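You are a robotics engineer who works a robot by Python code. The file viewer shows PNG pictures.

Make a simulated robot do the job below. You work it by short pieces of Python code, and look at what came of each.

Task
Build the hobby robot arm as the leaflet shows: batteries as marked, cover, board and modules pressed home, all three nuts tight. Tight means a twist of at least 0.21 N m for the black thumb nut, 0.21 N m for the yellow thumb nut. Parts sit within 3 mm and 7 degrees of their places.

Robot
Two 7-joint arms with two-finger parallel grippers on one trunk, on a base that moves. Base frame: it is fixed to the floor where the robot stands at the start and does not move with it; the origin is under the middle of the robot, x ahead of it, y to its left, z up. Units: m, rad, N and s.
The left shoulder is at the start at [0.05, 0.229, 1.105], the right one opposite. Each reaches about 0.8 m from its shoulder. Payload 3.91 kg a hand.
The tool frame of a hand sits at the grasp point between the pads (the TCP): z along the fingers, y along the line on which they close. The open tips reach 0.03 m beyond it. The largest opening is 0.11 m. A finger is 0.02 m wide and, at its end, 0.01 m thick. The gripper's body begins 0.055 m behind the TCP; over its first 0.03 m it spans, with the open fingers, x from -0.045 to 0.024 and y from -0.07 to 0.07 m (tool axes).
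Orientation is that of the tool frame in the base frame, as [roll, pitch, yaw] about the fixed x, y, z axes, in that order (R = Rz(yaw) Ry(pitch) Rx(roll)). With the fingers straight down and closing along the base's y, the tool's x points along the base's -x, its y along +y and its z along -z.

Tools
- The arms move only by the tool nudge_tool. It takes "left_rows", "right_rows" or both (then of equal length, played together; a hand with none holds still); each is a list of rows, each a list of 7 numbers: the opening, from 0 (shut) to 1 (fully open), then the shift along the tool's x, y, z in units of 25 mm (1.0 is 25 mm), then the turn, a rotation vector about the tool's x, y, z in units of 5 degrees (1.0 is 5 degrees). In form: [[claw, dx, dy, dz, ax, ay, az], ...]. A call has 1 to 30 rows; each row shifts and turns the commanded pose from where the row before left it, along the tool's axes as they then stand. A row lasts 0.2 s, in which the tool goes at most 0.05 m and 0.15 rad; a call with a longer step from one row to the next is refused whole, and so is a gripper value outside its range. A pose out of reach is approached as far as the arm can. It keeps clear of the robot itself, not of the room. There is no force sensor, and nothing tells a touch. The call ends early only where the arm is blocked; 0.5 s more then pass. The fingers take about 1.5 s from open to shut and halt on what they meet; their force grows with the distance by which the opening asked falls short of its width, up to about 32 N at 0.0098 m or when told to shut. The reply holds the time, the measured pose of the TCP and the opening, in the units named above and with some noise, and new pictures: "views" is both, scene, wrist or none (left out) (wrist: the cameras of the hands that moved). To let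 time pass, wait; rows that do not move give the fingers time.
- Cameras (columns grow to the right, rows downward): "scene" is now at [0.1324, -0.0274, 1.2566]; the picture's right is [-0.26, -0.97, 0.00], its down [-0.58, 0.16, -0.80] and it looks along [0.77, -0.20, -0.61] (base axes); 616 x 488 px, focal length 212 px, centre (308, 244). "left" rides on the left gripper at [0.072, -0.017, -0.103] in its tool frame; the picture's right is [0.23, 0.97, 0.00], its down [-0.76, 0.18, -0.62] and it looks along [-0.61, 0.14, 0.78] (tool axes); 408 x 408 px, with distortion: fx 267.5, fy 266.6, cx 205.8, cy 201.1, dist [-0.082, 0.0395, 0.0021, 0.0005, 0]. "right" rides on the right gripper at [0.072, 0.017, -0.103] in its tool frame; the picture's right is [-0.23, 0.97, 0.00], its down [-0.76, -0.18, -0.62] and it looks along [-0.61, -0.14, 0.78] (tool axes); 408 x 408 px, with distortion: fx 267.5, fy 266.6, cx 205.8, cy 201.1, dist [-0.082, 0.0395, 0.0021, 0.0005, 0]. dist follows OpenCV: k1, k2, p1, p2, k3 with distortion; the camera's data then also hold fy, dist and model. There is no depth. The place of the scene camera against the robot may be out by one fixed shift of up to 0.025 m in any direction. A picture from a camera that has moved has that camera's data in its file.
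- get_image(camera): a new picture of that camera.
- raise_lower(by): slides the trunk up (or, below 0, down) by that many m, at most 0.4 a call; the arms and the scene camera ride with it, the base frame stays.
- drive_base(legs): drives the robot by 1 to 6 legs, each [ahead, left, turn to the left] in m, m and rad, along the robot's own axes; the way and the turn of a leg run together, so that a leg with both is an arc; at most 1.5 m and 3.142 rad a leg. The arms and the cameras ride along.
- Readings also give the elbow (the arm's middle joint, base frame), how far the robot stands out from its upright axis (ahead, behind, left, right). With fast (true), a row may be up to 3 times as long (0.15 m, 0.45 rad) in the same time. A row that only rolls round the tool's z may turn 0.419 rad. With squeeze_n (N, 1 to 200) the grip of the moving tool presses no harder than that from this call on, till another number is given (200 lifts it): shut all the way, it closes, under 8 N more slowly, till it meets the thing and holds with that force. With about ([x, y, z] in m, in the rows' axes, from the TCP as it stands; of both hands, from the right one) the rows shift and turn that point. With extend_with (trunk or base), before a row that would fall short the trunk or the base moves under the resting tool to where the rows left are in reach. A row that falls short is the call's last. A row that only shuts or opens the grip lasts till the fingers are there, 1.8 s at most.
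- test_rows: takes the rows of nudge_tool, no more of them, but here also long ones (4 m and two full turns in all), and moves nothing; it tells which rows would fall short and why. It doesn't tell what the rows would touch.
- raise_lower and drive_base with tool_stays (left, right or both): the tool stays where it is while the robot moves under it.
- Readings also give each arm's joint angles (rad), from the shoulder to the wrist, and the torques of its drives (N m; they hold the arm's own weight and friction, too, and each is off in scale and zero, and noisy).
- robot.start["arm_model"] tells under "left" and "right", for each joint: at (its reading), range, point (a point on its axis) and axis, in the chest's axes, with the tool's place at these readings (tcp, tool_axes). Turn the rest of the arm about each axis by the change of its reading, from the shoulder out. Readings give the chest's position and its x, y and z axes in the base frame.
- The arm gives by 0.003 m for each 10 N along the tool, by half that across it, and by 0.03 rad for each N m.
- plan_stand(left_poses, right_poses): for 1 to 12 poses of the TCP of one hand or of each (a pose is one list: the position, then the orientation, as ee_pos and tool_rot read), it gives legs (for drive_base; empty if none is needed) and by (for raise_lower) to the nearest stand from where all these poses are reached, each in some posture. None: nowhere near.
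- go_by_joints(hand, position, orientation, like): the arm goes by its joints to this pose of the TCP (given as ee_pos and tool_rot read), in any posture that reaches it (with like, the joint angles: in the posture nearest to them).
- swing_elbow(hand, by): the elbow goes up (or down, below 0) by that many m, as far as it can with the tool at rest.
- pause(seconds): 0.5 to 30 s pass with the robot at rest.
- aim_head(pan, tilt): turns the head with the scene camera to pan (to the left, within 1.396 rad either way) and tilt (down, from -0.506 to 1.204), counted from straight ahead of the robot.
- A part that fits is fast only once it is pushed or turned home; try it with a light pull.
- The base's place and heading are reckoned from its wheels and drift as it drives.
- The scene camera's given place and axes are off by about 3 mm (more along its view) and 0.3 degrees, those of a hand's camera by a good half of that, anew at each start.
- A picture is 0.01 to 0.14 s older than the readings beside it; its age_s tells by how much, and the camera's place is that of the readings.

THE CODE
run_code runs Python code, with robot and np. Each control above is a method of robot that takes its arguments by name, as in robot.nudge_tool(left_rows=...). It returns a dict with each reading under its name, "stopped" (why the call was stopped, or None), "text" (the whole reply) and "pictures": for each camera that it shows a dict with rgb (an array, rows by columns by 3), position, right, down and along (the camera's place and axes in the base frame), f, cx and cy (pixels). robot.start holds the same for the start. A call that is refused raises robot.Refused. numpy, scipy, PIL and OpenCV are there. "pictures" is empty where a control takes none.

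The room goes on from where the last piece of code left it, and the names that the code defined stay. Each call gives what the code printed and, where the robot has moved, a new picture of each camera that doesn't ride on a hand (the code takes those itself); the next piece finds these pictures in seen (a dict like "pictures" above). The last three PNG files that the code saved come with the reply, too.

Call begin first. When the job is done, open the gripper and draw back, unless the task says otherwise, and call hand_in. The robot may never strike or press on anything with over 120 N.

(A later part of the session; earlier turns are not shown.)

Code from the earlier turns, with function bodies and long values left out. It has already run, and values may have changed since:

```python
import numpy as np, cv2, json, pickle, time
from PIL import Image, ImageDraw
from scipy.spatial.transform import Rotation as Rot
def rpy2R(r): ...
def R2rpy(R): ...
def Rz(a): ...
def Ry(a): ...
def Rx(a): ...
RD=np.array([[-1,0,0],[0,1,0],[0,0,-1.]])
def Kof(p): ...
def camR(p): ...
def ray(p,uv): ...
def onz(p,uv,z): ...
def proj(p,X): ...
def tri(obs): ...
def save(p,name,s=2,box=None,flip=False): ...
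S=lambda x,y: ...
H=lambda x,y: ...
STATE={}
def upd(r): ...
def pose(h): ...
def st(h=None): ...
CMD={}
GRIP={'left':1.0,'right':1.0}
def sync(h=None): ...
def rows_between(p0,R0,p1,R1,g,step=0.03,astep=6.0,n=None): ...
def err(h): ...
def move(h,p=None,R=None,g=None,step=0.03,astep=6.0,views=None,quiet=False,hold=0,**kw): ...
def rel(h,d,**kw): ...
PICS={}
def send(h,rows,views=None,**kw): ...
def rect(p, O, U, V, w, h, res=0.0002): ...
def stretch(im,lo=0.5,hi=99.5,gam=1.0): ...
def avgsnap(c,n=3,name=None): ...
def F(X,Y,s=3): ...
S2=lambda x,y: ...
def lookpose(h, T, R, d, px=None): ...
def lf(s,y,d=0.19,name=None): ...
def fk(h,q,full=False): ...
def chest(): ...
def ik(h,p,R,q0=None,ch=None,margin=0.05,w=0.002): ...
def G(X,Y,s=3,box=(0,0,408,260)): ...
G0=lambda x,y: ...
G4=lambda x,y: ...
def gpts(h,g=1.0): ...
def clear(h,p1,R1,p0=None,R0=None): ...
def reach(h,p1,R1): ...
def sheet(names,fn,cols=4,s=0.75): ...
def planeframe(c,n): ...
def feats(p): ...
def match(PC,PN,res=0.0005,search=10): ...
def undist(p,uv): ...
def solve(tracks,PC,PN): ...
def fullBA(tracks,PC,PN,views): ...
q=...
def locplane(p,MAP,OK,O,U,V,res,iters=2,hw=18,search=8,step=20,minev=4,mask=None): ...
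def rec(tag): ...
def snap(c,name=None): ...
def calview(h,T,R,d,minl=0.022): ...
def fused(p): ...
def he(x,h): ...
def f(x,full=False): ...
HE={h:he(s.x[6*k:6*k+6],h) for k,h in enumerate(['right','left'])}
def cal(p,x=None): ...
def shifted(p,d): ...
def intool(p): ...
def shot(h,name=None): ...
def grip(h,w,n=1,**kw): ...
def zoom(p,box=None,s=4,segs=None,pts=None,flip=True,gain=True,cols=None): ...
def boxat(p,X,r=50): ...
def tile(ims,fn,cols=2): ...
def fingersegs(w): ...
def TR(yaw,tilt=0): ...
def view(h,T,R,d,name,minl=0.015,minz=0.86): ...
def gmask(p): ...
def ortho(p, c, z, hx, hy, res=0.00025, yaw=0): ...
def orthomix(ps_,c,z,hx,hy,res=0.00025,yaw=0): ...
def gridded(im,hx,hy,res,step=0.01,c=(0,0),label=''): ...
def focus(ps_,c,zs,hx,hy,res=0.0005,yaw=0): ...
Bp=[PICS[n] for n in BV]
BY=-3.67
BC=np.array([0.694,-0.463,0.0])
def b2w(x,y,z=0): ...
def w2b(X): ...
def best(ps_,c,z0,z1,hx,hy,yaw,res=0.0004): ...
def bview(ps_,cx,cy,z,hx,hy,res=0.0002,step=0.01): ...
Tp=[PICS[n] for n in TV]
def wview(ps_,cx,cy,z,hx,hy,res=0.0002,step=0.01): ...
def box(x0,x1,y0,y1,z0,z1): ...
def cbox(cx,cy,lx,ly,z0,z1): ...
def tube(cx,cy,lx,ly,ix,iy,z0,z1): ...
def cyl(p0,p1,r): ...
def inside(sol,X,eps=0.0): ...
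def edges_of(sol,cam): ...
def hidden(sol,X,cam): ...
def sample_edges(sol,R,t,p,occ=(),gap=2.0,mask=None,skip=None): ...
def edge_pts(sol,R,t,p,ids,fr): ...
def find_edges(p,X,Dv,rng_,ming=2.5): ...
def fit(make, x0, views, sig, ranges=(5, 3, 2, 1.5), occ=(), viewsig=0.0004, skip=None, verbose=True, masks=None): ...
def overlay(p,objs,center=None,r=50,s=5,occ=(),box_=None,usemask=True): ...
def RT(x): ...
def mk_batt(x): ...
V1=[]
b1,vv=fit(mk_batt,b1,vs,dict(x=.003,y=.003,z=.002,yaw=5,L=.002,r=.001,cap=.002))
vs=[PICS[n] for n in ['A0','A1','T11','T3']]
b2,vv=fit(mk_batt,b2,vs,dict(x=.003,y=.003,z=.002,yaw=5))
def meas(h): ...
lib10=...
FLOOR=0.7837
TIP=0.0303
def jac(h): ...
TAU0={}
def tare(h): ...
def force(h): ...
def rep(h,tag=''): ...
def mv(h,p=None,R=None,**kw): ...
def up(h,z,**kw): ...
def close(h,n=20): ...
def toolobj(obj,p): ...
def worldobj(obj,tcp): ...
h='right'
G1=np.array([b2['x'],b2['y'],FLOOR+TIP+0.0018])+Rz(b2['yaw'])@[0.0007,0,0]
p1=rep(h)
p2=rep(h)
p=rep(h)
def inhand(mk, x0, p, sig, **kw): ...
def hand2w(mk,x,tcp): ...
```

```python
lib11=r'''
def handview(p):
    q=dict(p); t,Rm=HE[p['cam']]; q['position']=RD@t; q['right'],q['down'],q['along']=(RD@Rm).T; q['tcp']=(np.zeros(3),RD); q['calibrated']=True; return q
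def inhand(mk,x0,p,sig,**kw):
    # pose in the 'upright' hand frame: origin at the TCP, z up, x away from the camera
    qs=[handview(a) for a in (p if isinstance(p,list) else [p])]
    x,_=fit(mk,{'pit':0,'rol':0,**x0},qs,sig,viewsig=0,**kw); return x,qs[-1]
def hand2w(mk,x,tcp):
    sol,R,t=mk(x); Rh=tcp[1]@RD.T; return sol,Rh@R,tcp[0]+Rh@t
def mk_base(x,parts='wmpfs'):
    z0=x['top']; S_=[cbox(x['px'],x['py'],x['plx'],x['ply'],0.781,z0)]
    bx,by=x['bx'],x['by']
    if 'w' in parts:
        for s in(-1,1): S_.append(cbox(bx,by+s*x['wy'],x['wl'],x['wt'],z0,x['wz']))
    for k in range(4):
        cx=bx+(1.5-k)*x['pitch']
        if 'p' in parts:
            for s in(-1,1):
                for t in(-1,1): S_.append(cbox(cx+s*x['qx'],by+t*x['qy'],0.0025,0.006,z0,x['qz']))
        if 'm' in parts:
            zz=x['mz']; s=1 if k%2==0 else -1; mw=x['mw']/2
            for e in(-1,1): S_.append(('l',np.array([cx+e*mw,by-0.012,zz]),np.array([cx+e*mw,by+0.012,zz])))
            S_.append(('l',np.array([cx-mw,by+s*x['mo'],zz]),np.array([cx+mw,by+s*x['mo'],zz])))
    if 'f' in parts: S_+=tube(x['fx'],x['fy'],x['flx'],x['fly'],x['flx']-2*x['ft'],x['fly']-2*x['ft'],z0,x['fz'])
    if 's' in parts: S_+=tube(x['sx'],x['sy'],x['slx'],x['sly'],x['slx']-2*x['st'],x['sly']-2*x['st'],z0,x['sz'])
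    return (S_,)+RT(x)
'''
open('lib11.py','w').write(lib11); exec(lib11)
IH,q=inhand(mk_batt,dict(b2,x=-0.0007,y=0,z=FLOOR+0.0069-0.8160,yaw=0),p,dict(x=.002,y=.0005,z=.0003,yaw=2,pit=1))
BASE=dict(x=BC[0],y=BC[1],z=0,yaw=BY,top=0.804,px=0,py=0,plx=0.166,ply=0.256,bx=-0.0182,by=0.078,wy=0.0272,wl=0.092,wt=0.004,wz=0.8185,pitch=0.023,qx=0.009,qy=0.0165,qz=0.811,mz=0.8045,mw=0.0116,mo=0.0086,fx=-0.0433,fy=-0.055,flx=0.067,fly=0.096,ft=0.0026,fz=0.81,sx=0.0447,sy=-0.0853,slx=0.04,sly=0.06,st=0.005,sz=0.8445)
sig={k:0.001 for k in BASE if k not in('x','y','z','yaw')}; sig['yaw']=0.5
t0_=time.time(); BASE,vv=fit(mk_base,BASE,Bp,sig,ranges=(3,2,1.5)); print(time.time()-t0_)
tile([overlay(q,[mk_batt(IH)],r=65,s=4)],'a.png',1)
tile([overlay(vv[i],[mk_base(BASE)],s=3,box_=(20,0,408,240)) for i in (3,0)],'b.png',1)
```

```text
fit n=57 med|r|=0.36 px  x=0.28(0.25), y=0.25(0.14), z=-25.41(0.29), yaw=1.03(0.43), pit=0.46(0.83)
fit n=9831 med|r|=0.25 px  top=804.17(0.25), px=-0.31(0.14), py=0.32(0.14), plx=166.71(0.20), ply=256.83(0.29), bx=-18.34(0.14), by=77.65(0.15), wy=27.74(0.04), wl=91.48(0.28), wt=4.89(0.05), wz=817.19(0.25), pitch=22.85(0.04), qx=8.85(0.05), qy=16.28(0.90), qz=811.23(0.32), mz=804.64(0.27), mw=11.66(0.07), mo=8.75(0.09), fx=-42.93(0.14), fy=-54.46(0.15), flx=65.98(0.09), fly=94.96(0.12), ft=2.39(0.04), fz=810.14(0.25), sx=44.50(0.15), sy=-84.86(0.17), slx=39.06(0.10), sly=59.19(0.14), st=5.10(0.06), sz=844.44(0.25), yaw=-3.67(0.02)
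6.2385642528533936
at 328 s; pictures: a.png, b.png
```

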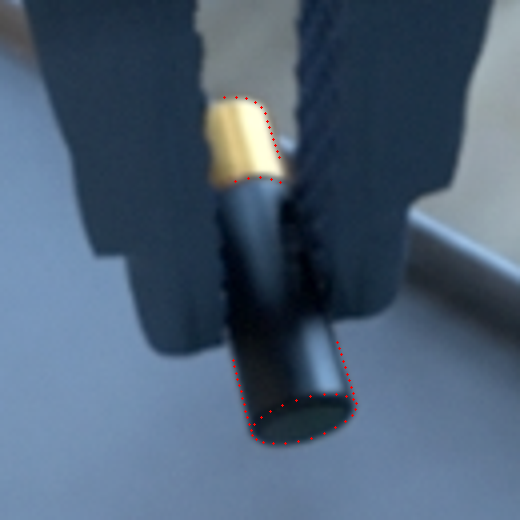

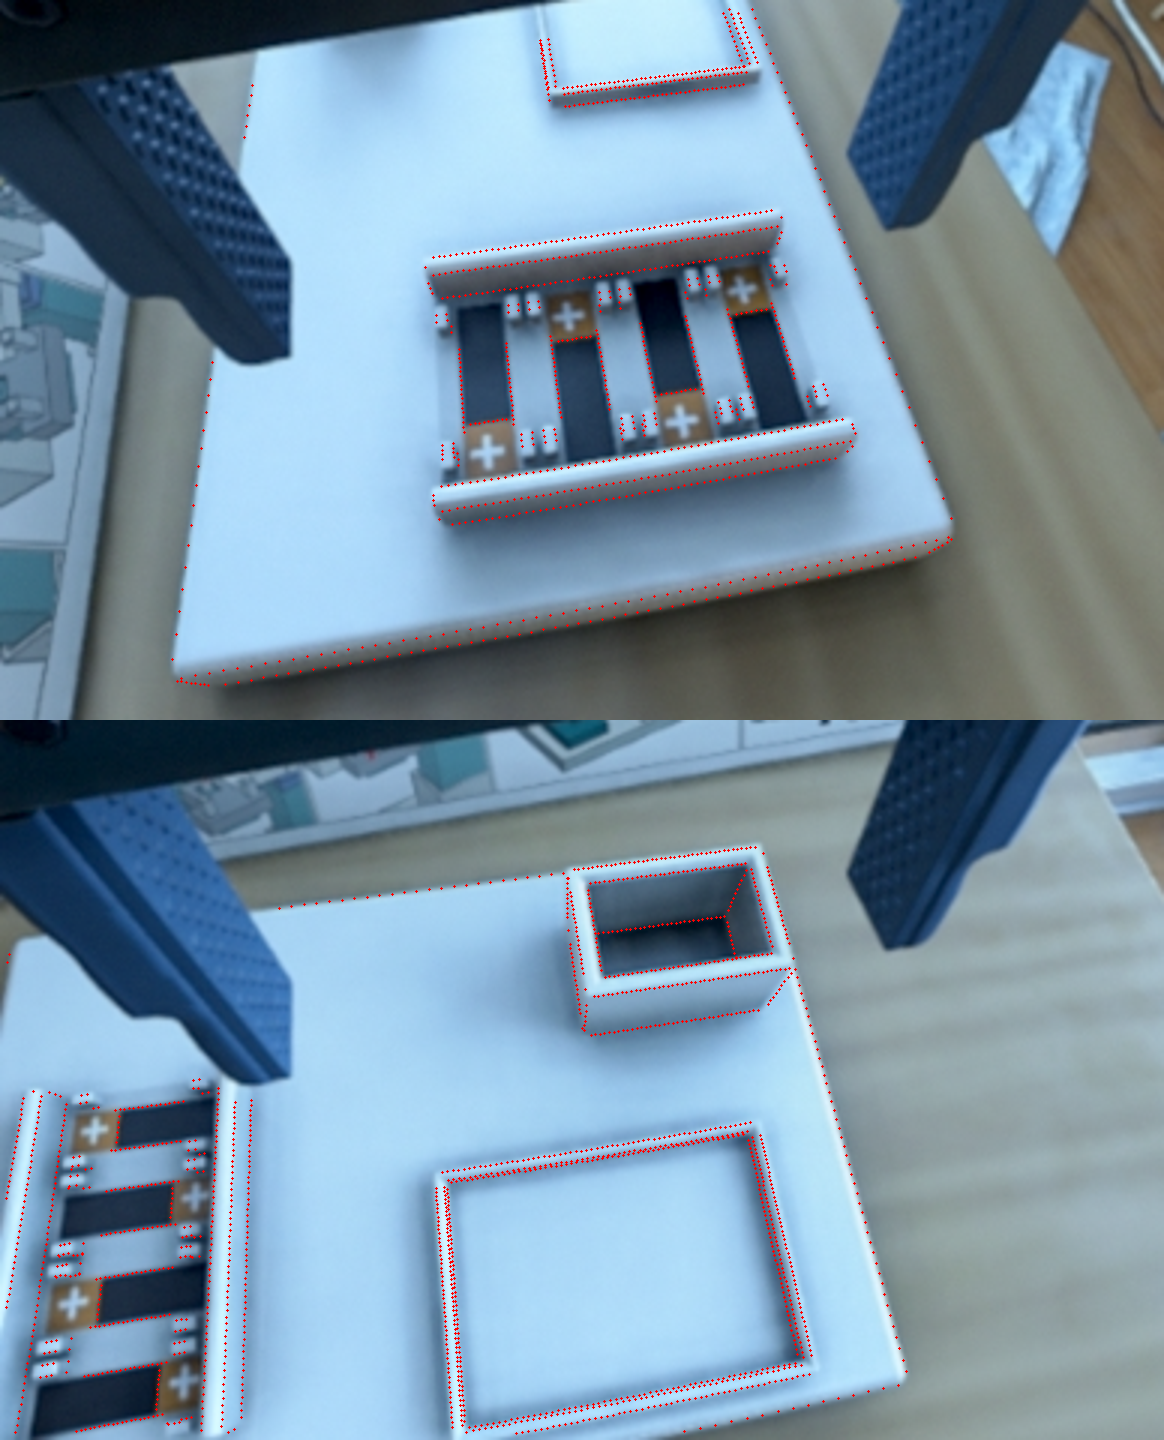

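```python
lib12=r'''
def tcp_for(mk,IH,Rt,tt):
    # TCP pose that puts the held part at (Rt,tt)
    _,R,t=mk(IH); Rh=Rt@R.T; return np.array(tt)-Rh@t,Rh@RD
def locbase(p,occ=(),parts='wmpfs',verbose=False,extra=None):
    mk=(lambda x:mk_base(x,parts)) if extra is None else (lambda x:(mk_base(x,parts)[0]+extra,)+RT(x))
    x,_=fit(mk,BASE,[p],dict(x=.0015,y=.0015,z=.0004,yaw=.15),viewsig=0,occ=occ,ranges=(4,2.5,1.5),verbose=verbose); return x,mk
def onbase(B,loc,yaw=0):
    R,t=RT(B); return R@Rz(yaw),t+R@np.array(loc,float)
def relerr(h,mk,IH,loc,yaw,occ=(),parts='wmpfs',extra=None,tag=''):
    p=shot(h); held=hand2w(mk,IH,p['tcp']); B,mkb=locbase(p,list(occ)+[held],parts,extra=extra)
    Rt,tt=onbase(B,loc,yaw); e=Rz(B['yaw']).T@(held[2]-tt); a=np.degrees(Rot.from_matrix(held[1]@Rt.T).as_rotvec())
    s=f"{tag} part-target mm {(e*1000).round(2)} deg {a.round(2)} | base d {(B['x']-BASE['x'])*1000:.1f} {(B['y']-BASE['y'])*1000:.1f} {B['z']*1000:.1f} {B['yaw']-BASE['yaw']:.2f} | tcp-cmd {((p['tcp'][0]-CMD[h][0])*1000).round(1)}"
    if h in TAU0: s+=f' F {force(h).round(1)}'
    print(s); LAST.update(p=p,held=held,B=B,base=mkb(B),e=e,a=a); return Rz(B['yaw'])@e,a
LAST={}
def servo(h,mk,IH,loc,yaw,dz,tol=0.0004,n=4,**kw):
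    for i in range(n):
        e,a=relerr(h,mk,IH,loc,yaw,**kw); d=-e+[0,0,dz]
        if np.abs(d[:2]).max()<tol and abs(d[2])<0.001 and abs(a[2])<0.5: return True
        if i==n-1: return False
        R=CMD[h][1]
        if abs(a[2])>0.3: R=Rz(-a[2])@R; d=d+(np.eye(3)-Rz(-a[2]))@(LAST['held'][2]-LAST['p']['tcp'][0])
        mv(h,CMD[h][0]+d*[0.9,0.9,0.9],R,hold=2)
def showlast(fn='a.png',r=75,s=5):
    tile([overlay(LAST['p'],[LAST['held'],LAST['base']],r=r,s=s),zoom(LAST['p'],boxat(LAST['p'],LAST['held'][2],r),s)],fn)
def slot(k):
    s=1 if k%2==0 else -1
    return [BASE['bx']+(1.5-k)*BASE['pitch'],BASE['by']-s*0.0008,BASE['top']+0.007],90*s
'''
open('lib12.py','w').write(lib12); exec(lib12)
IH.update(yaw=0.3,pit=0,y=0.0001)
loc,yw=slot(1); Rt,tt=onbase(BASE,loc,yw); P,R=tcp_for(mk_batt,IH,Rt,tt); print(P,np.degrees(R2rpy(R)))
up(h,0.90); mv(h,[P[0],P[1],0.90],R)
mv(h,P+[0,0,0.04]); mv(h,P+[0,0,0.018],hold=2)
servo(h,mk_batt,IH,loc,yw,0.018); showlast()
```

```text
[ 0.692  -0.384   0.8366] [180.      0.     86.034]
 part-target mm [ 1.64 -1.87 18.71] deg [-0.28  0.03  0.01] | base d 0.1 0.9 -0.5 0.05 | tcp-cmd [ 1.6 -1.   0.2]
 part-target mm [-1.31  0.16 17.36] deg [-0.29  0.02 -0.  ] | base d -0.5 0.0 -0.4 0.08 | tcp-cmd [-0.5 -1.4 -0.4]
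 part-target mm [-0.2   0.98 18.27] deg [-0.29 -0.02  0.04] | base d 0.4 0.2 -0.6 0.06 | tcp-cmd [ 0.4 -0.2 -0.2]
 part-target mm [-0.46 -0.42 17.16] deg [-0.29 -0.02  0.03] | base d -0.6 0.6 -0.3 0.05 | tcp-cmd [-1.1 -0.3 -0.8]
at 335 s; pictures: scene, a.png
```

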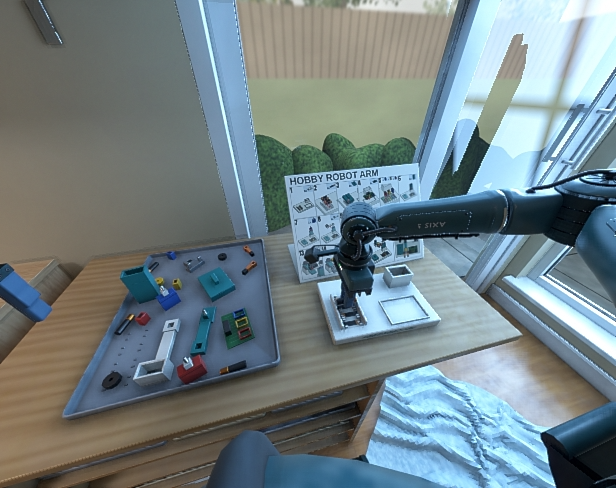

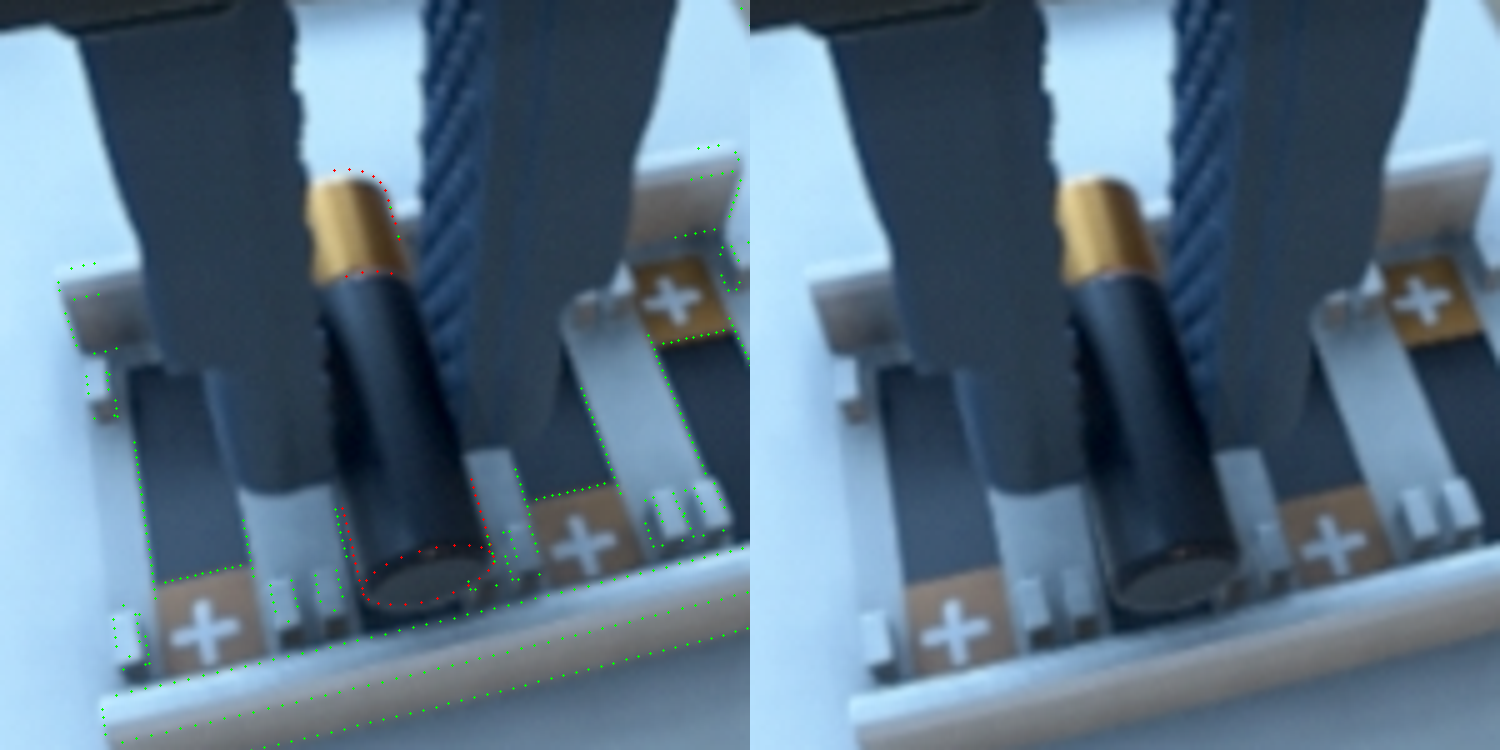

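```python
IH,q=inhand(mk_batt,IH,LAST['p'],dict(x=.002,y=.0003,z=.0003,yaw=1,pit=1))
lib13=r'''
def lower(h,mk,IH,loc,yaw,dzs,fmax=8,gain=0.5,**kw):
    e,a=LAST_e=relerr(h,mk,IH,loc,yaw,**kw); tare(h); z=CMD[h][0][2]-e[2]
    for dz in dzs:
        p=CMD[h][0].copy(); F=force(h)
        if abs(F[2])<2.5: p[:2]-=gain*e[:2]*(np.abs(e[:2])>0.0003)
        p[2]=z+dz; mv(h,p,step=0.004,hold=1)
        e,a=relerr(h,mk,IH,loc,yaw,tag=f'dz={dz*1000:.1f}',**kw)
        if -force(h)[2]>fmax: break
    return e
'''
open('lib13.py','w').write(lib13); exec(lib13)
lower(h,mk_batt,IH,loc,yw,[0.013,0.010,0.007,0.004,0.002,0.0,-0.002],fmax=6); showlast()
```

```text
fit n=50 med|r|=0.32 px  x=-0.47(0.24), y=0.15(0.15), z=-25.43(0.29), yaw=0.05(0.44), pit=0.34(0.90)
 part-target mm [-0.41  0.35 17.13] deg [ 0.05 -0.05 -0.2 ] | base d -0.6 0.6 -0.3 0.03 | tcp-cmd [-1.1 -0.3 -0.8]
dz=13.0 part-target mm [ 0.47 -0.85 14.48] deg [ 0.05 -0.03 -0.26] | base d -0.4 0.5 -0.3 0.08 | tcp-cmd [-0.3 -1.5  0.6] F [ 0.1  0.4 -0.5]
dz=10.0 part-target mm [ 0.53  0.13 11.07] deg [ 0.07 -0.03 -0.23] | base d 0.0 0.9 -0.7 0.04 | tcp-cmd [ 0.5 -0.6 -0.1] F [ 0.1  0.4 -0.8]
dz=7.0 part-target mm [-0.39  0.28  7.99] deg [ 0.01 -0.04 -0.25] | base d 0.2 -0.1 -0.4 0.05 | tcp-cmd [-0.  -1.3  0.1] F [-0.2  0.6 -0.4]
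dz=4.0 part-target mm [0.8  0.53 4.67] deg [-0.08 -0.04 -0.26] | base d -0.4 0.4 -0.6 -0.03 | tcp-cmd [ 0.5 -0.5 -0.4] F [ 0.1  1.8 -0.7]
dz=2.0 part-target mm [-0.21  0.52  2.53] deg [ 0.01  0.04 -0.25] | base d -0.7 0.3 -0.4 0.00 | tcp-cmd [-0.4 -0.3 -0.4] F [-0.3  1.1 -0.4]
dz=0.0 part-target mm [-0.25  0.44  0.16] deg [ 0.08  0.   -0.25] | base d 0.2 -0.2 -0.8 -0.04 | tcp-cmd [ 0.6 -0.6 -1.2] F [-0.3  0.7 -1.4]
dz=-2.0 part-target mm [-0.22  0.02 -0.3 ] deg [ 0.23 -0.04 -0.21] | base d -0.5 0.4 -0.3 0.07 | tcp-cmd [-0.3 -0.3  0.9] F [-0.6 -0.4 -2.9]
at 339 s; pictures: scene, a.png
```

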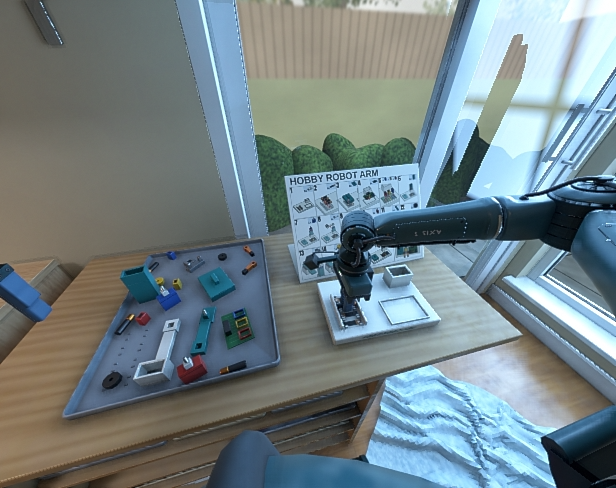

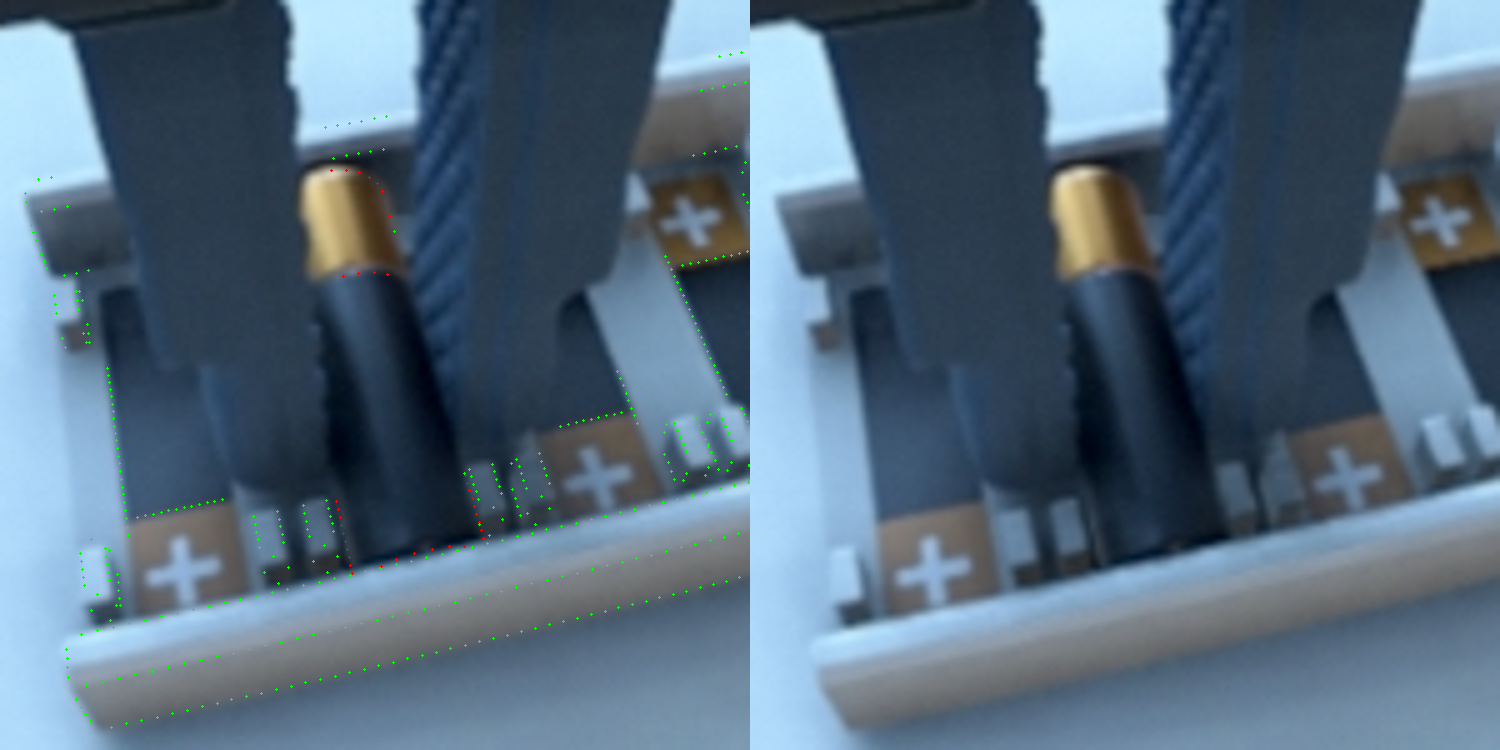

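```python
rel(h,[0,0,-0.003],quiet=True,hold=2); relerr(h,mk_batt,IH,loc,yw)
rel(h,[0,0,0.004],quiet=True,hold=1)
print(grip(h,0.019,2)); up(h,0.875,step=0.012); grip(h,0.07)
p=rep(h); B,_=locbase(p,verbose=True)
R_,t_=onbase(B,loc,yw); bb=dict(b2,x=t_[0],y=t_[1],z=t_[2],yaw=B['yaw']+yw)
bb2,_=fit(mk_batt,bb,[p],dict(x=.002,y=.002,z=.0005,yaw=2),viewsig=0,occ=[mk_base(B)]); print(t_)
tile([overlay(p,[mk_batt(bb2)],r=70,s=5,occ=[mk_base(B)])],'a.png',1)
```

```text
part-target mm [-0.17  0.06 -0.43] deg [ 0.23 -0.05 -0.26] | base d -0.4 0.4 -0.3 0.08 | tcp-cmd [-0.2 -0.3  3.8] F [ 0.8  1.  -8.5]
0.0189
 right tcp [ 692.  -383.5  874.4] err [ 0.6  0.5 -0.6] rot [-0.28 -0.04  0.05] open 70.0 F [-0.   0.2 -0.5]
fit n=801 med|r|=0.21 px  x=694.19(0.09), y=-462.12(0.05), z=-0.45(0.13), yaw=-3.67(0.05)
fit n=101 med|r|=0.23 px  x=691.93(0.11), y=-383.17(0.28), z=810.68(0.46), yaw=-93.90(0.47)
[ 0.6923 -0.3834  0.8107]
at 343 s; pictures: scene, a.png
```

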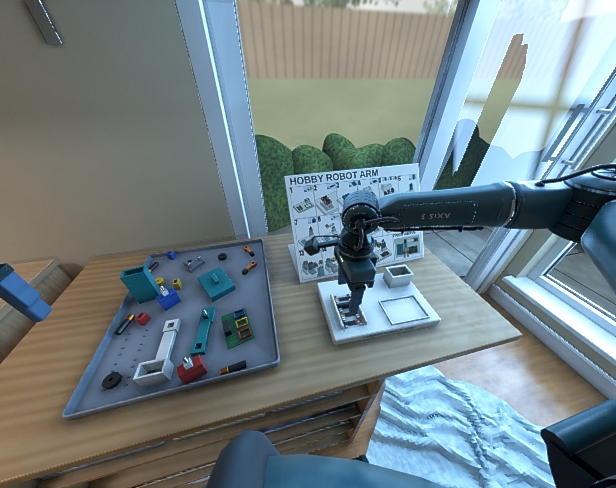

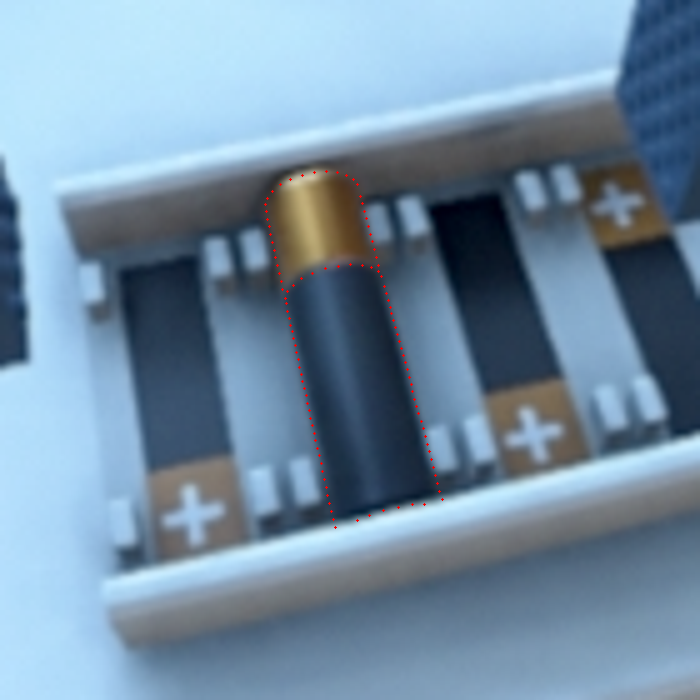

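```python
up(h,0.93)
ALLT=Tp+[PICS[n] for n in V1]
def vis_in(ps_,X,m=25):
    out=[]
    for p in ps_:
        u,v=proj(p,X)[0]
        if (np.array(X)-p['position'])@np.array(p['along'])>0.05 and m<u<408-m and m<v<260 and gmask(p)[int(v),int(u)]>0: out.append(p)
    return sorted(out,key=lambda p:np.linalg.norm(np.array(X)-p['position']))
ims=[]
for X in [(0.632,-0.043,0.82),(0.832,0.045,0.82),(0.872,0.105,0.84)]:
    vs=vis_in(ALLT,X)[:4]; ims+=[zoom(p,boxat(p,X,50),3) for p in vs]+[Image.new('RGB',(10,10))]*(4-len(vs))
tile(ims,'a.png',4)
def scan(c,hx,hy,z0,z1):
    vs=vis_in(ALLT,(c[0],c[1],(z0+z1)/2),10); zs=np.arange(z0,z1,0.001); fo=focus(vs,c,zs,hx,hy,0.0005)
    return [(round(zs[i],3),round(fo[i],2)) for i in range(1,len(zs)-1) if fo[i]>fo[i-1] and fo[i]>fo[i+1]]
for n,c,hx,hy,z0,z1 in [('redservo',(0.631,-0.045),.018,.026,.80,.86),('blueservo',(0.83,0.043),.024,.026,.80,.86),('col',(0.865,0.098),.025,.032,.85,.90),('redmod',(0.787,0.089),.014,.014,.79,.83),('ymod',(0.885,0.035),.014,.014,.79,.83),('cover',(0.868,-0.068),.06,.055,.79,.83),('pocket',(0.648,0.028),.02,.03,.80,.84),('hub',(0.753,0.023),.018,.018,.785,.82),('nut',(0.657,0.105),.016,.016,.785,.82)]:
    print(n,[(float(a),float(b)) for a,b in scan(c,hx,hy,z0,z1)])
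```

```text
redservo [(0.807, 0.019999999552965164), (0.828, 0.2199999988079071), (0.836, 0.2199999988079071), (0.849, 0.029999999329447746)]
blueservo [(0.814, 0.10000000149011612), (0.827, 0.3400000035762787), (0.837, 0.36000001430511475), (0.856, 0.07999999821186066)]
col [(0.858, 0.1899999976158142), (0.883, 0.5199999809265137)]
redmod [(0.81, 0.5400000214576721)]
ymod [(0.81, 0.75), (0.828, 0.009999999776482582)]
cover [(0.794, 0.2800000011920929), (0.802, 0.4699999988079071), (0.816, 0.30000001192092896)]
pocket [(0.82, 0.7200000286102295), (0.836, 0.20000000298023224)]
hub [(0.798, 0.800000011920929)]
nut [(0.794, 0.5600000023841858), (0.815, 0.1899999976158142)]
at 344 s; pictures: scene, a.png
```

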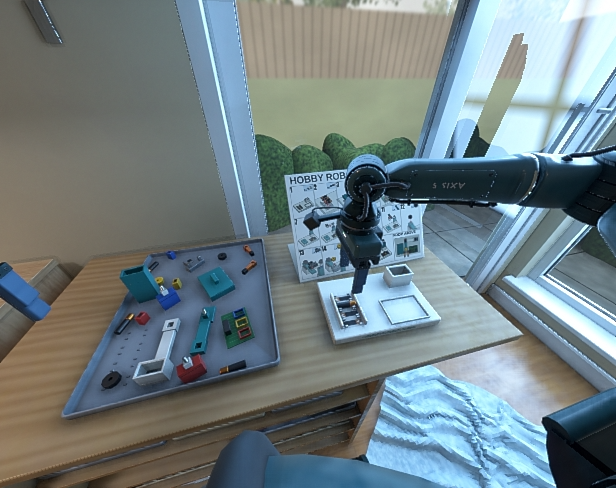

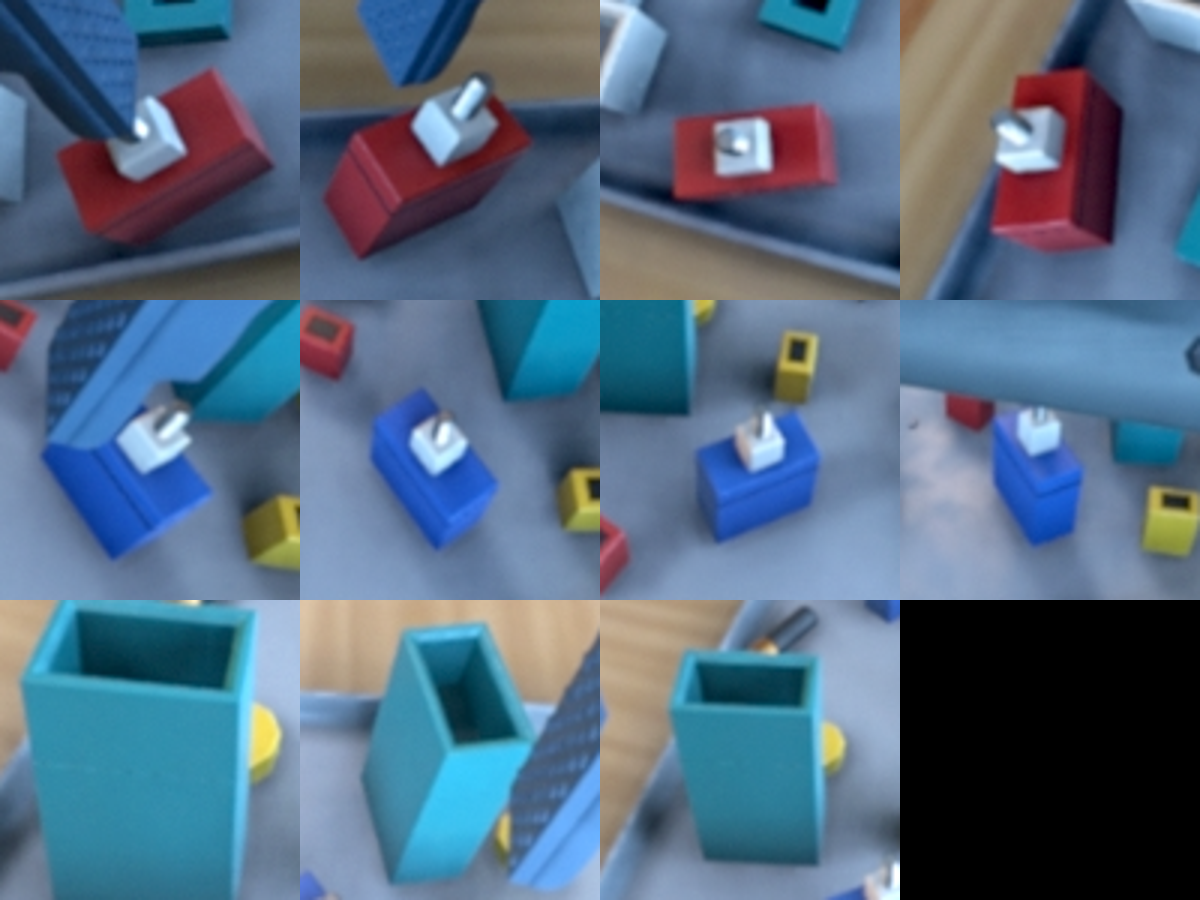

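```python
def pv(c,z,hx=0.03,hy=0.03,res=0.0002):
    return wview(vis_in(ALLT,(c[0],c[1],z),10),c[0],c[1],z,hx,hy,res)
tile([pv((0.63,-0.045),0.826),pv((0.83,0.043),0.826),pv((0.865,0.098),0.883),pv((0.787,0.089),0.81),pv((0.885,0.035),0.81),pv((1.015,0.08),0.81),pv((0.648,0.028),0.82),pv((0.753,0.023),0.798),pv((0.657,0.105),0.795),pv((0.91,0.09),0.795),pv((0.97,0.005),0.798),pv((0.98,-0.078),0.795)],'a.png',4)
```

```text
at 344 s; pictures: a.png
```

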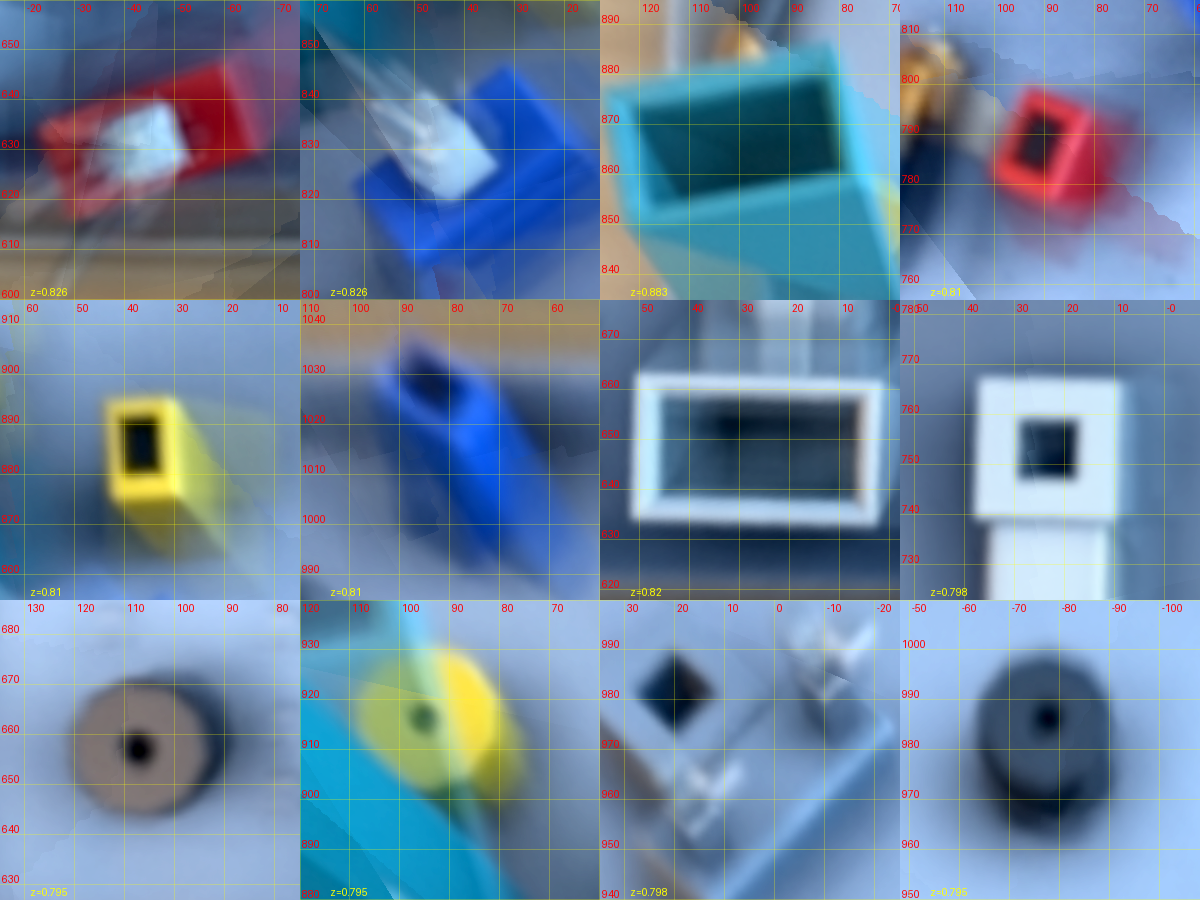

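```python
lib14=r'''
def mk_servo(x):
    return ([cbox(0,0,x['lx'],x['ly'],0,x['h']),cbox(x['ox'],0,x['b'],x['b'],x['h'],x['hb']),cyl([x['ox'],0,x['hb']],[x['ox'],0,x['hs']],x['rs'])],)+RT(x)
def mk_col(x):
    return ([cbox(0,0,x['lx'],x['ly'],0,x['hf'])]+tube(0,0,x['lx'],x['ly'],x['lx']-2*x['t'],x['ly']-2*x['t'],x['hf'],x['h']),)+RT(x)
def mk_mod(x): return ([cbox(0,0,x['lx'],x['ly'],0,x['h'])],)+RT(x)
def mk_nut(x): return ([cyl([0,0,0],[0,0,x['h']],x['r'])],)+RT(x)
def mk_wlink(x):
    a=x['hub'];d=x['d']
    return (tube(0,0,a,a,x['hole'],x['hole'],0,x['hh'])+[box(a/2,d-x['px']/2,-x['bw']/2,x['bw']/2,0,x['bh']),cbox(d,0,x['px'],x['py'],0,x['pf'])]+tube(d,0,x['px'],x['py'],x['px']-2*x['t'],x['py']-2*x['t'],x['pf'],x['ph']),)+RT(x)
def mk_tlink(x):
    a=x['hub'];d=x['d']
    return (tube(0,0,a,a,x['hole'],x['hole'],0,x['hh'])+[box(a/2,x['p0'],-x['bw']/2,x['bw']/2,0,x['bh']),box(x['p0'],x['p1'],-x['pw']/2,x['pw']/2,0,x['ph']),cbox(d,0,x['b'],x['b'],x['ph'],x['hb']),cyl([d,0,x['hb']],[d,0,x['hs']],x['rs'])],)+RT(x)
def mk_cover(x): return ([cbox(0,0,x['lx'],x['ly'],0,x['h']),cbox(0,0,x['kx'],x['ky'],x['h'],x['kh'])],)+RT(x)
def mk_board(x):
    # local axes as on the base plate: +x is the header side, +y the red side
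    S_=[cbox(0,0,x['lx'],x['ly'],0,x['h']),cbox(x['kc'],0,x['kx'],x['ky'],x['h'],x['kh'])]
    for k in(-1,0,1): S_+=tube(x['sc'],k*x['sp'],x['sx'],x['sy'],x['sx']-2*x['t'],x['sy']-2*x['t'],x['h'],x['sh'])
    return (S_,)+RT(x)
def mk_palm(x):
    # origin at the square hole, +x towards the cross bar
    a=x['hub']; S_=tube(0,0,a,a,x['hole'],x['hole'],0,x['hh'])+[box(a/2,x['c1'],-x['cw']/2,x['cw']/2,0,x['ch'])]
    for s in(-1,1): S_.append(cbox(x['gx'],s*x['gy'],x['g'],x['g'],x['ch'],x['gh']))
    return (S_,)+RT(x)
def mk_fing(x):
    a=x['hub']
    return (tube(0,0,a,a,x['hole'],x['hole'],0,x['hh'])+[box(a/2,x['t0'],-x['bw']/2,x['bw']/2,0,x['bh']),box(x['t0'],x['t1'],-x['tw']/2,x['tw']/2,0,x['th'])],)+RT(x)
def mk_tray(x): return (tube(0,0,x['lx'],x['ly'],x['lx']-0.007,x['ly']-0.007,0,x['h']),)+RT(x)
OBJ={}
def obj(n): return OBJ[n][0](OBJ[n][1])
def others(*ns): return [obj(k) for k in OBJ if k not in ns]
def near(n,*more,r=0.16):
    c=obj(n)[2]; return [obj(k) for k in OBJ if k!=n and k not in more and (k in('tray','base') or np.linalg.norm(obj(k)[2]-c)<r)]
def refit(n,views,dims=0.0,pos=0.002,yaw=3,show=3,r=45,s=3,extra={},ranges=(5,3,2,1.5),fixed=()):
    mk,x=OBJ[n]; sig=dict(x=pos,y=pos)
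    if mk is not mk_nut: sig['yaw']=yaw
    if dims: sig.update({k:dims for k in x if k not in('x','y','z','yaw','pit','rol')+tuple(fixed)})
    sig.update(extra); print(n,len(views),end=' ')
    x,vv=fit(mk,x,views,sig,occ=near(n),ranges=ranges); OBJ[n]=(mk,x); LAST['vv']=vv
    return [overlay(v,[mk(x)],center=centre(n),r=r,s=s,occ=near(n)) for v in vv[:show]]+[Image.new('RGB',(9,9))]*max(0,show-len(vv))
def centre(n):
    sol,R,t=obj(n); P=np.array([q for s in sol for q in s[1:3]]); return R@(P.min(0)+P.max(0))/2+t
'''
open('lib14.py','w').write(lib14); exec(lib14)
Z=FLOOR
sv=dict(z=Z,lx=.04,ly=.02,h=.042,ox=0,b=.012,hb=.054,hs=.067,rs=.0025)
md=dict(z=Z,lx=.02,ly=.014,h=.026)
OBJ.update(
 tray=(mk_tray,dict(x=0.8305,y=-0.028,z=Z,yaw=-0.9,lx=0.443,ly=0.368,h=0.016)),
 base=(mk_base,BASE),
 rservo=(mk_servo,dict(sv,x=0.6315,y=-0.0435,yaw=108)), bservo=(mk_servo,dict(sv,x=0.827,y=0.0405,yaw=126)),
 col=(mk_col,dict(x=0.868,y=0.1015,z=Z,yaw=101,lx=.048,ly=.028,h=.1,t=.0035,hf=.066)),
 rmod=(mk_mod,dict(md,x=0.788,y=0.092,yaw=-23)),ymod=(mk_mod,dict(md,x=0.885,y=0.038,yaw=3)),bmod=(mk_mod,dict(md,x=1.026,y=0.085,yaw=50)),
 wlink=(mk_wlink,dict(x=0.753,y=0.0232,z=Z,yaw=178,hub=.028,hole=.0125,hh=.014,d=.105,bw=.023,bh=.012,px=.029,py=.049,pf=.004,ph=.036,t=.004)),
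 tlink=(mk_tlink,dict(x=0.684,y=-0.0455,z=Z,yaw=-7,hub=.028,hole=.0125,hh=.014,bw=.023,bh=.012,p0=.059,p1=.103,pw=.031,ph=.008,d=.075,b=.012,hb=.02,hs=.033,rs=.0025)),
 nut1=(mk_nut,dict(x=0.657,y=0.109,z=Z,yaw=0,r=.0135,h=.012)),nut2=(mk_nut,dict(x=0.985,y=-0.0775,z=Z,yaw=0,r=.0135,h=.012)),ynut=(mk_nut,dict(x=0.916,y=0.096,z=Z,yaw=0,r=.014,h=.012)),
 cover=(mk_cover,dict(x=0.8665,y=-0.068,z=Z,yaw=27,lx=.1,ly=.066,h=.018,kx=.035,ky=.01,kh=.032)),
 board=(mk_board,dict(x=0.7155,y=-0.127,z=Z,yaw=101.5,lx=.06,ly=.089,h=.003,kc=.022,kx=.012,ky=.03,kh=.02,sc=-.009,sp=.0285,sx=.026,sy=.02,t=.0025,sh=.011)),
 palm=(mk_palm,dict(x=0.981,y=0.02,z=Z,yaw=-139,hub=.028,hole=.0125,hh=.014,c1=.036,cw=.056,ch=.012,gx=.025,gy=.02,g=.008,gh=.027)),
 fing1=(mk_fing,dict(x=1.009,y=-0.153,z=Z,yaw=-157,hub=.016,hole=.009,hh=.014,t0=.036,t1=.05,bw=.011,bh=.012,tw=.012,th=.014)),
 fing2=(mk_fing,dict(x=0.9215,y=-0.173,z=Z,yaw=137,hub=.016,hole=.009,hh=.014,t0=.034,t1=.048,bw=.011,bh=.012,tw=.012,th=.014)),
 b1=(mk_batt,dict(b1,r=.0069,L=.048,cap=.015,z=Z+.007)),b3=(mk_batt,dict(b2,x=0.786,y=0.127,yaw=-15,z=Z+.007)),b4=(mk_batt,dict(b2,x=0.976,y=0.124,yaw=157,z=Z+.007)),
 b2=(mk_batt,bb2))
ims=[]
for n in ['rservo','bservo','col','rmod','ymod','cover','board','wlink']:
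    big=n in('col','cover','board','wlink')
    ims+=refit(n,vis_in(ALLT,centre(n),15)[:6],dims=0.0015,r=75 if big else 37.5,s=2 if big else 4,show=2)
tile(ims,'a.png',4)
```

```text
rservo 6 fit n=998 med|r|=0.27 px  x=631.46(0.18), y=-44.04(0.19), yaw=109.57(0.22), lx=39.28(0.18), ly=19.96(0.11), h=40.55(0.36), ox=-0.23(0.11), b=12.12(0.12), hb=53.74(0.39), hs=69.09(0.43), rs=2.54(0.07)
bservo 5 fit n=599 med|r|=0.30 px  x=827.74(0.24), y=41.83(0.25), yaw=126.99(0.48), lx=39.30(0.27), ly=18.49(0.26), h=42.72(0.34), ox=-0.46(0.18), b=12.66(0.28), hb=54.44(0.40), hs=67.76(0.48), rs=1.79(0.14)
col 3 fit n=674 med|r|=0.25 px  x=869.03(0.30), y=102.64(0.28), yaw=100.12(0.23), lx=48.75(0.16), ly=28.41(0.23), h=96.08(0.27), t=4.26(0.11), hf=65.87(1.42)
rmod 5 fit n=185 med|r|=0.26 px  x=788.73(0.30), y=91.42(0.32), yaw=-22.93(1.30), lx=19.65(0.35), ly=13.83(0.36), h=24.32(0.53)
ymod 6 fit n=283 med|r|=0.21 px  x=886.14(0.27), y=37.06(0.23), yaw=2.33(0.76), lx=19.69(0.26), ly=13.92(0.19), h=24.66(0.38)
cover 4 fit n=852 med|r|=0.20 px  x=866.15(0.25), y=-67.78(0.24), yaw=26.41(0.11), lx=97.24(0.23), ly=66.53(0.16), h=18.42(0.25), kx=34.58(0.55), ky=10.35(0.25), kh=31.35(0.44)
board 6 fit n=1229 med|r|=0.28 px  x=716.86(0.18), y=-125.02(0.19), yaw=102.23(0.11), lx=63.06(0.25), ly=89.76(0.20), h=3.14(0.34), kc=22.08(0.14), kx=12.48(0.16), ky=30.59(0.24), kh=21.85(0.35), sc=-9.00(1.50), sp=28.50(1.50), sx=26.00(1.50), sy=20.00(1.50), t=2.50(1.50), sh=11.00(1.50)
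wlink 6 fit n=1662 med|r|=0.15 px  x=753.28(0.20), y=24.01(0.20), yaw=178.33(0.07), hub=28.20(0.18), hole=12.05(0.25), hh=13.35(0.32), d=105.08(0.15), bw=23.81(0.13), bh=9.92(0.24), px=29.27(0.13), py=49.36(0.17), pf=7.91(0.56), ph=34.79(0.27), t=4.63(0.09)
at 344 s; pictures: a.png
```

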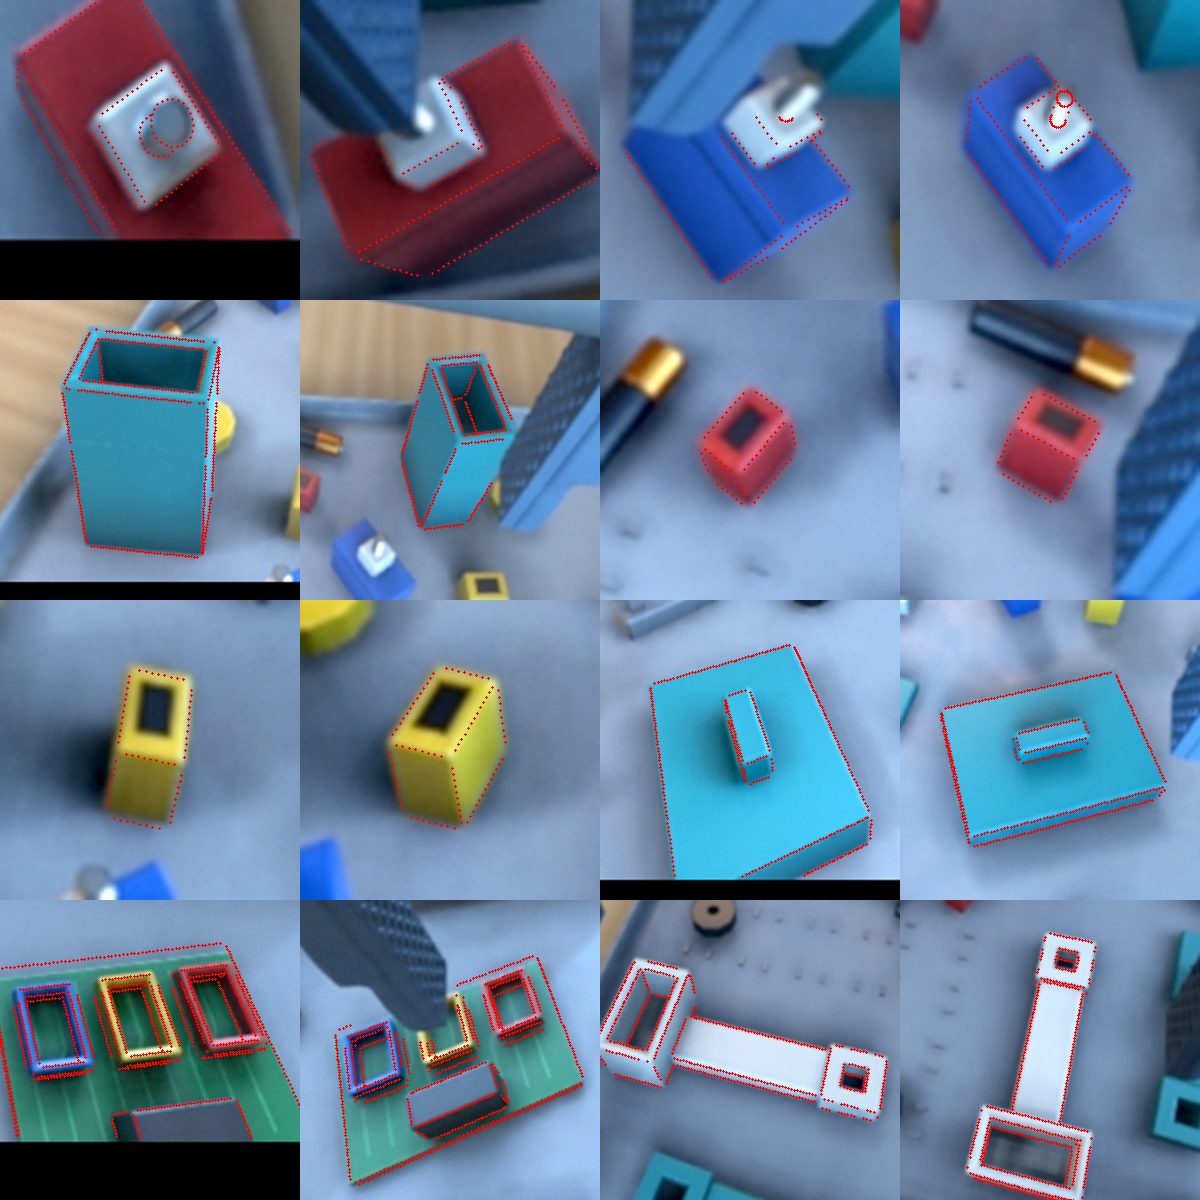

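```python
vs=vis_in(ALLT,centre('board'),15)[:6]
sol,R_,t_=obj('board')
for v in vs[:2]:
    ids,fr=sample_edges(sol,R_,t_,v,near('board')); X,Dv=edge_pts(sol,R_,t_,v,ids,fr); uv,nr,w=find_edges(v,X,Dv,2)
    print(np.bincount(ids//12),np.bincount(ids//12,w).round(0))
ims=refit('board',vs,dims=0.0015,r=75,s=4,show=2); tile(ims,'a.png')
```

```text
[195  48  33  39  47  47  30  38  47  48  30  38  48  49] [108.  43.  19.  12.  39.  35.  27.  14.  34.  39.  20.  12.  33.  34.]
[214  88  28  35  30  30   1  32  15  28  26  31  26  18] [151.  68.  16.  23.  26.  27.   0.  17.  13.  27.  15.  22.  24.  18.]
board 6 fit n=1240 med|r|=0.29 px  x=716.96(0.18), y=-124.97(0.19), yaw=102.38(0.11), lx=63.13(0.25), ly=89.93(0.20), h=2.93(0.34), kc=22.02(0.14), kx=12.59(0.16), ky=30.68(0.24), kh=21.67(0.34), sc=-9.00(1.50), sp=28.50(1.50), sx=26.00(1.50), sy=20.00(1.50), t=2.50(1.50), sh=11.00(1.50)
at 344 s; pictures: a.png
```

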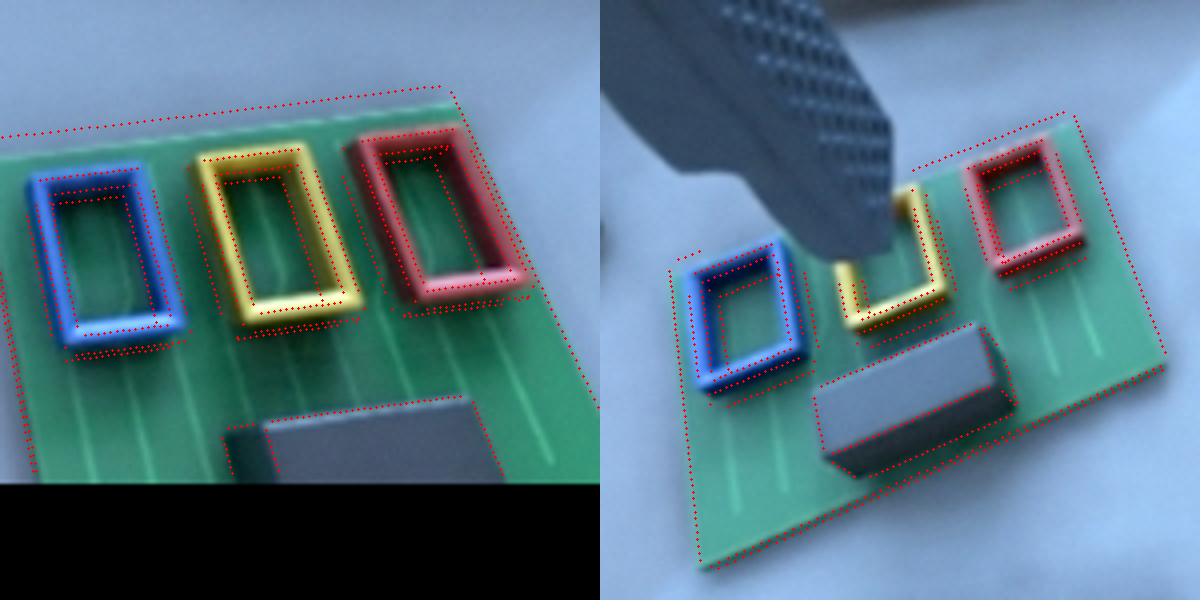

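```python
mk,x=OBJ['board']; x2=dict(x,sc=x['sc']+0.001)
a=mk(x)[0]; b=mk(x2)[0]; print(a[2],b[2]); print(mk is mk_board)
xx,_=fit(mk,x,vs[:2],dict(sc=0.002,sp=0.002),occ=near('board'))
xx,_=fit(mk,x,vs[:2],dict(sc=0.002,sp=0.002))
v=vs[0]; q=dict(v)
for mask in (None,gmask(v)):
    ids,fr=sample_edges(sol,R_,t_,v,near('board'),mask=mask); print(len(ids),ids.max())
```

```text
('b', array([-0.022 , -0.0385,  0.0029]), array([-0.0195, -0.0185,  0.011 ])) ('b', array([-0.021 , -0.0385,  0.0029]), array([-0.0185, -0.0185,  0.011 ]))
True
fit n=1138 med|r|=0.38 px  sc=-10.68(0.09), sp=29.05(0.07)
fit n=1138 med|r|=0.38 px  sc=-10.68(0.09), sp=29.05(0.07)
737 164
737 164
at 344 s; pictures: none, as the robot has not moved
```

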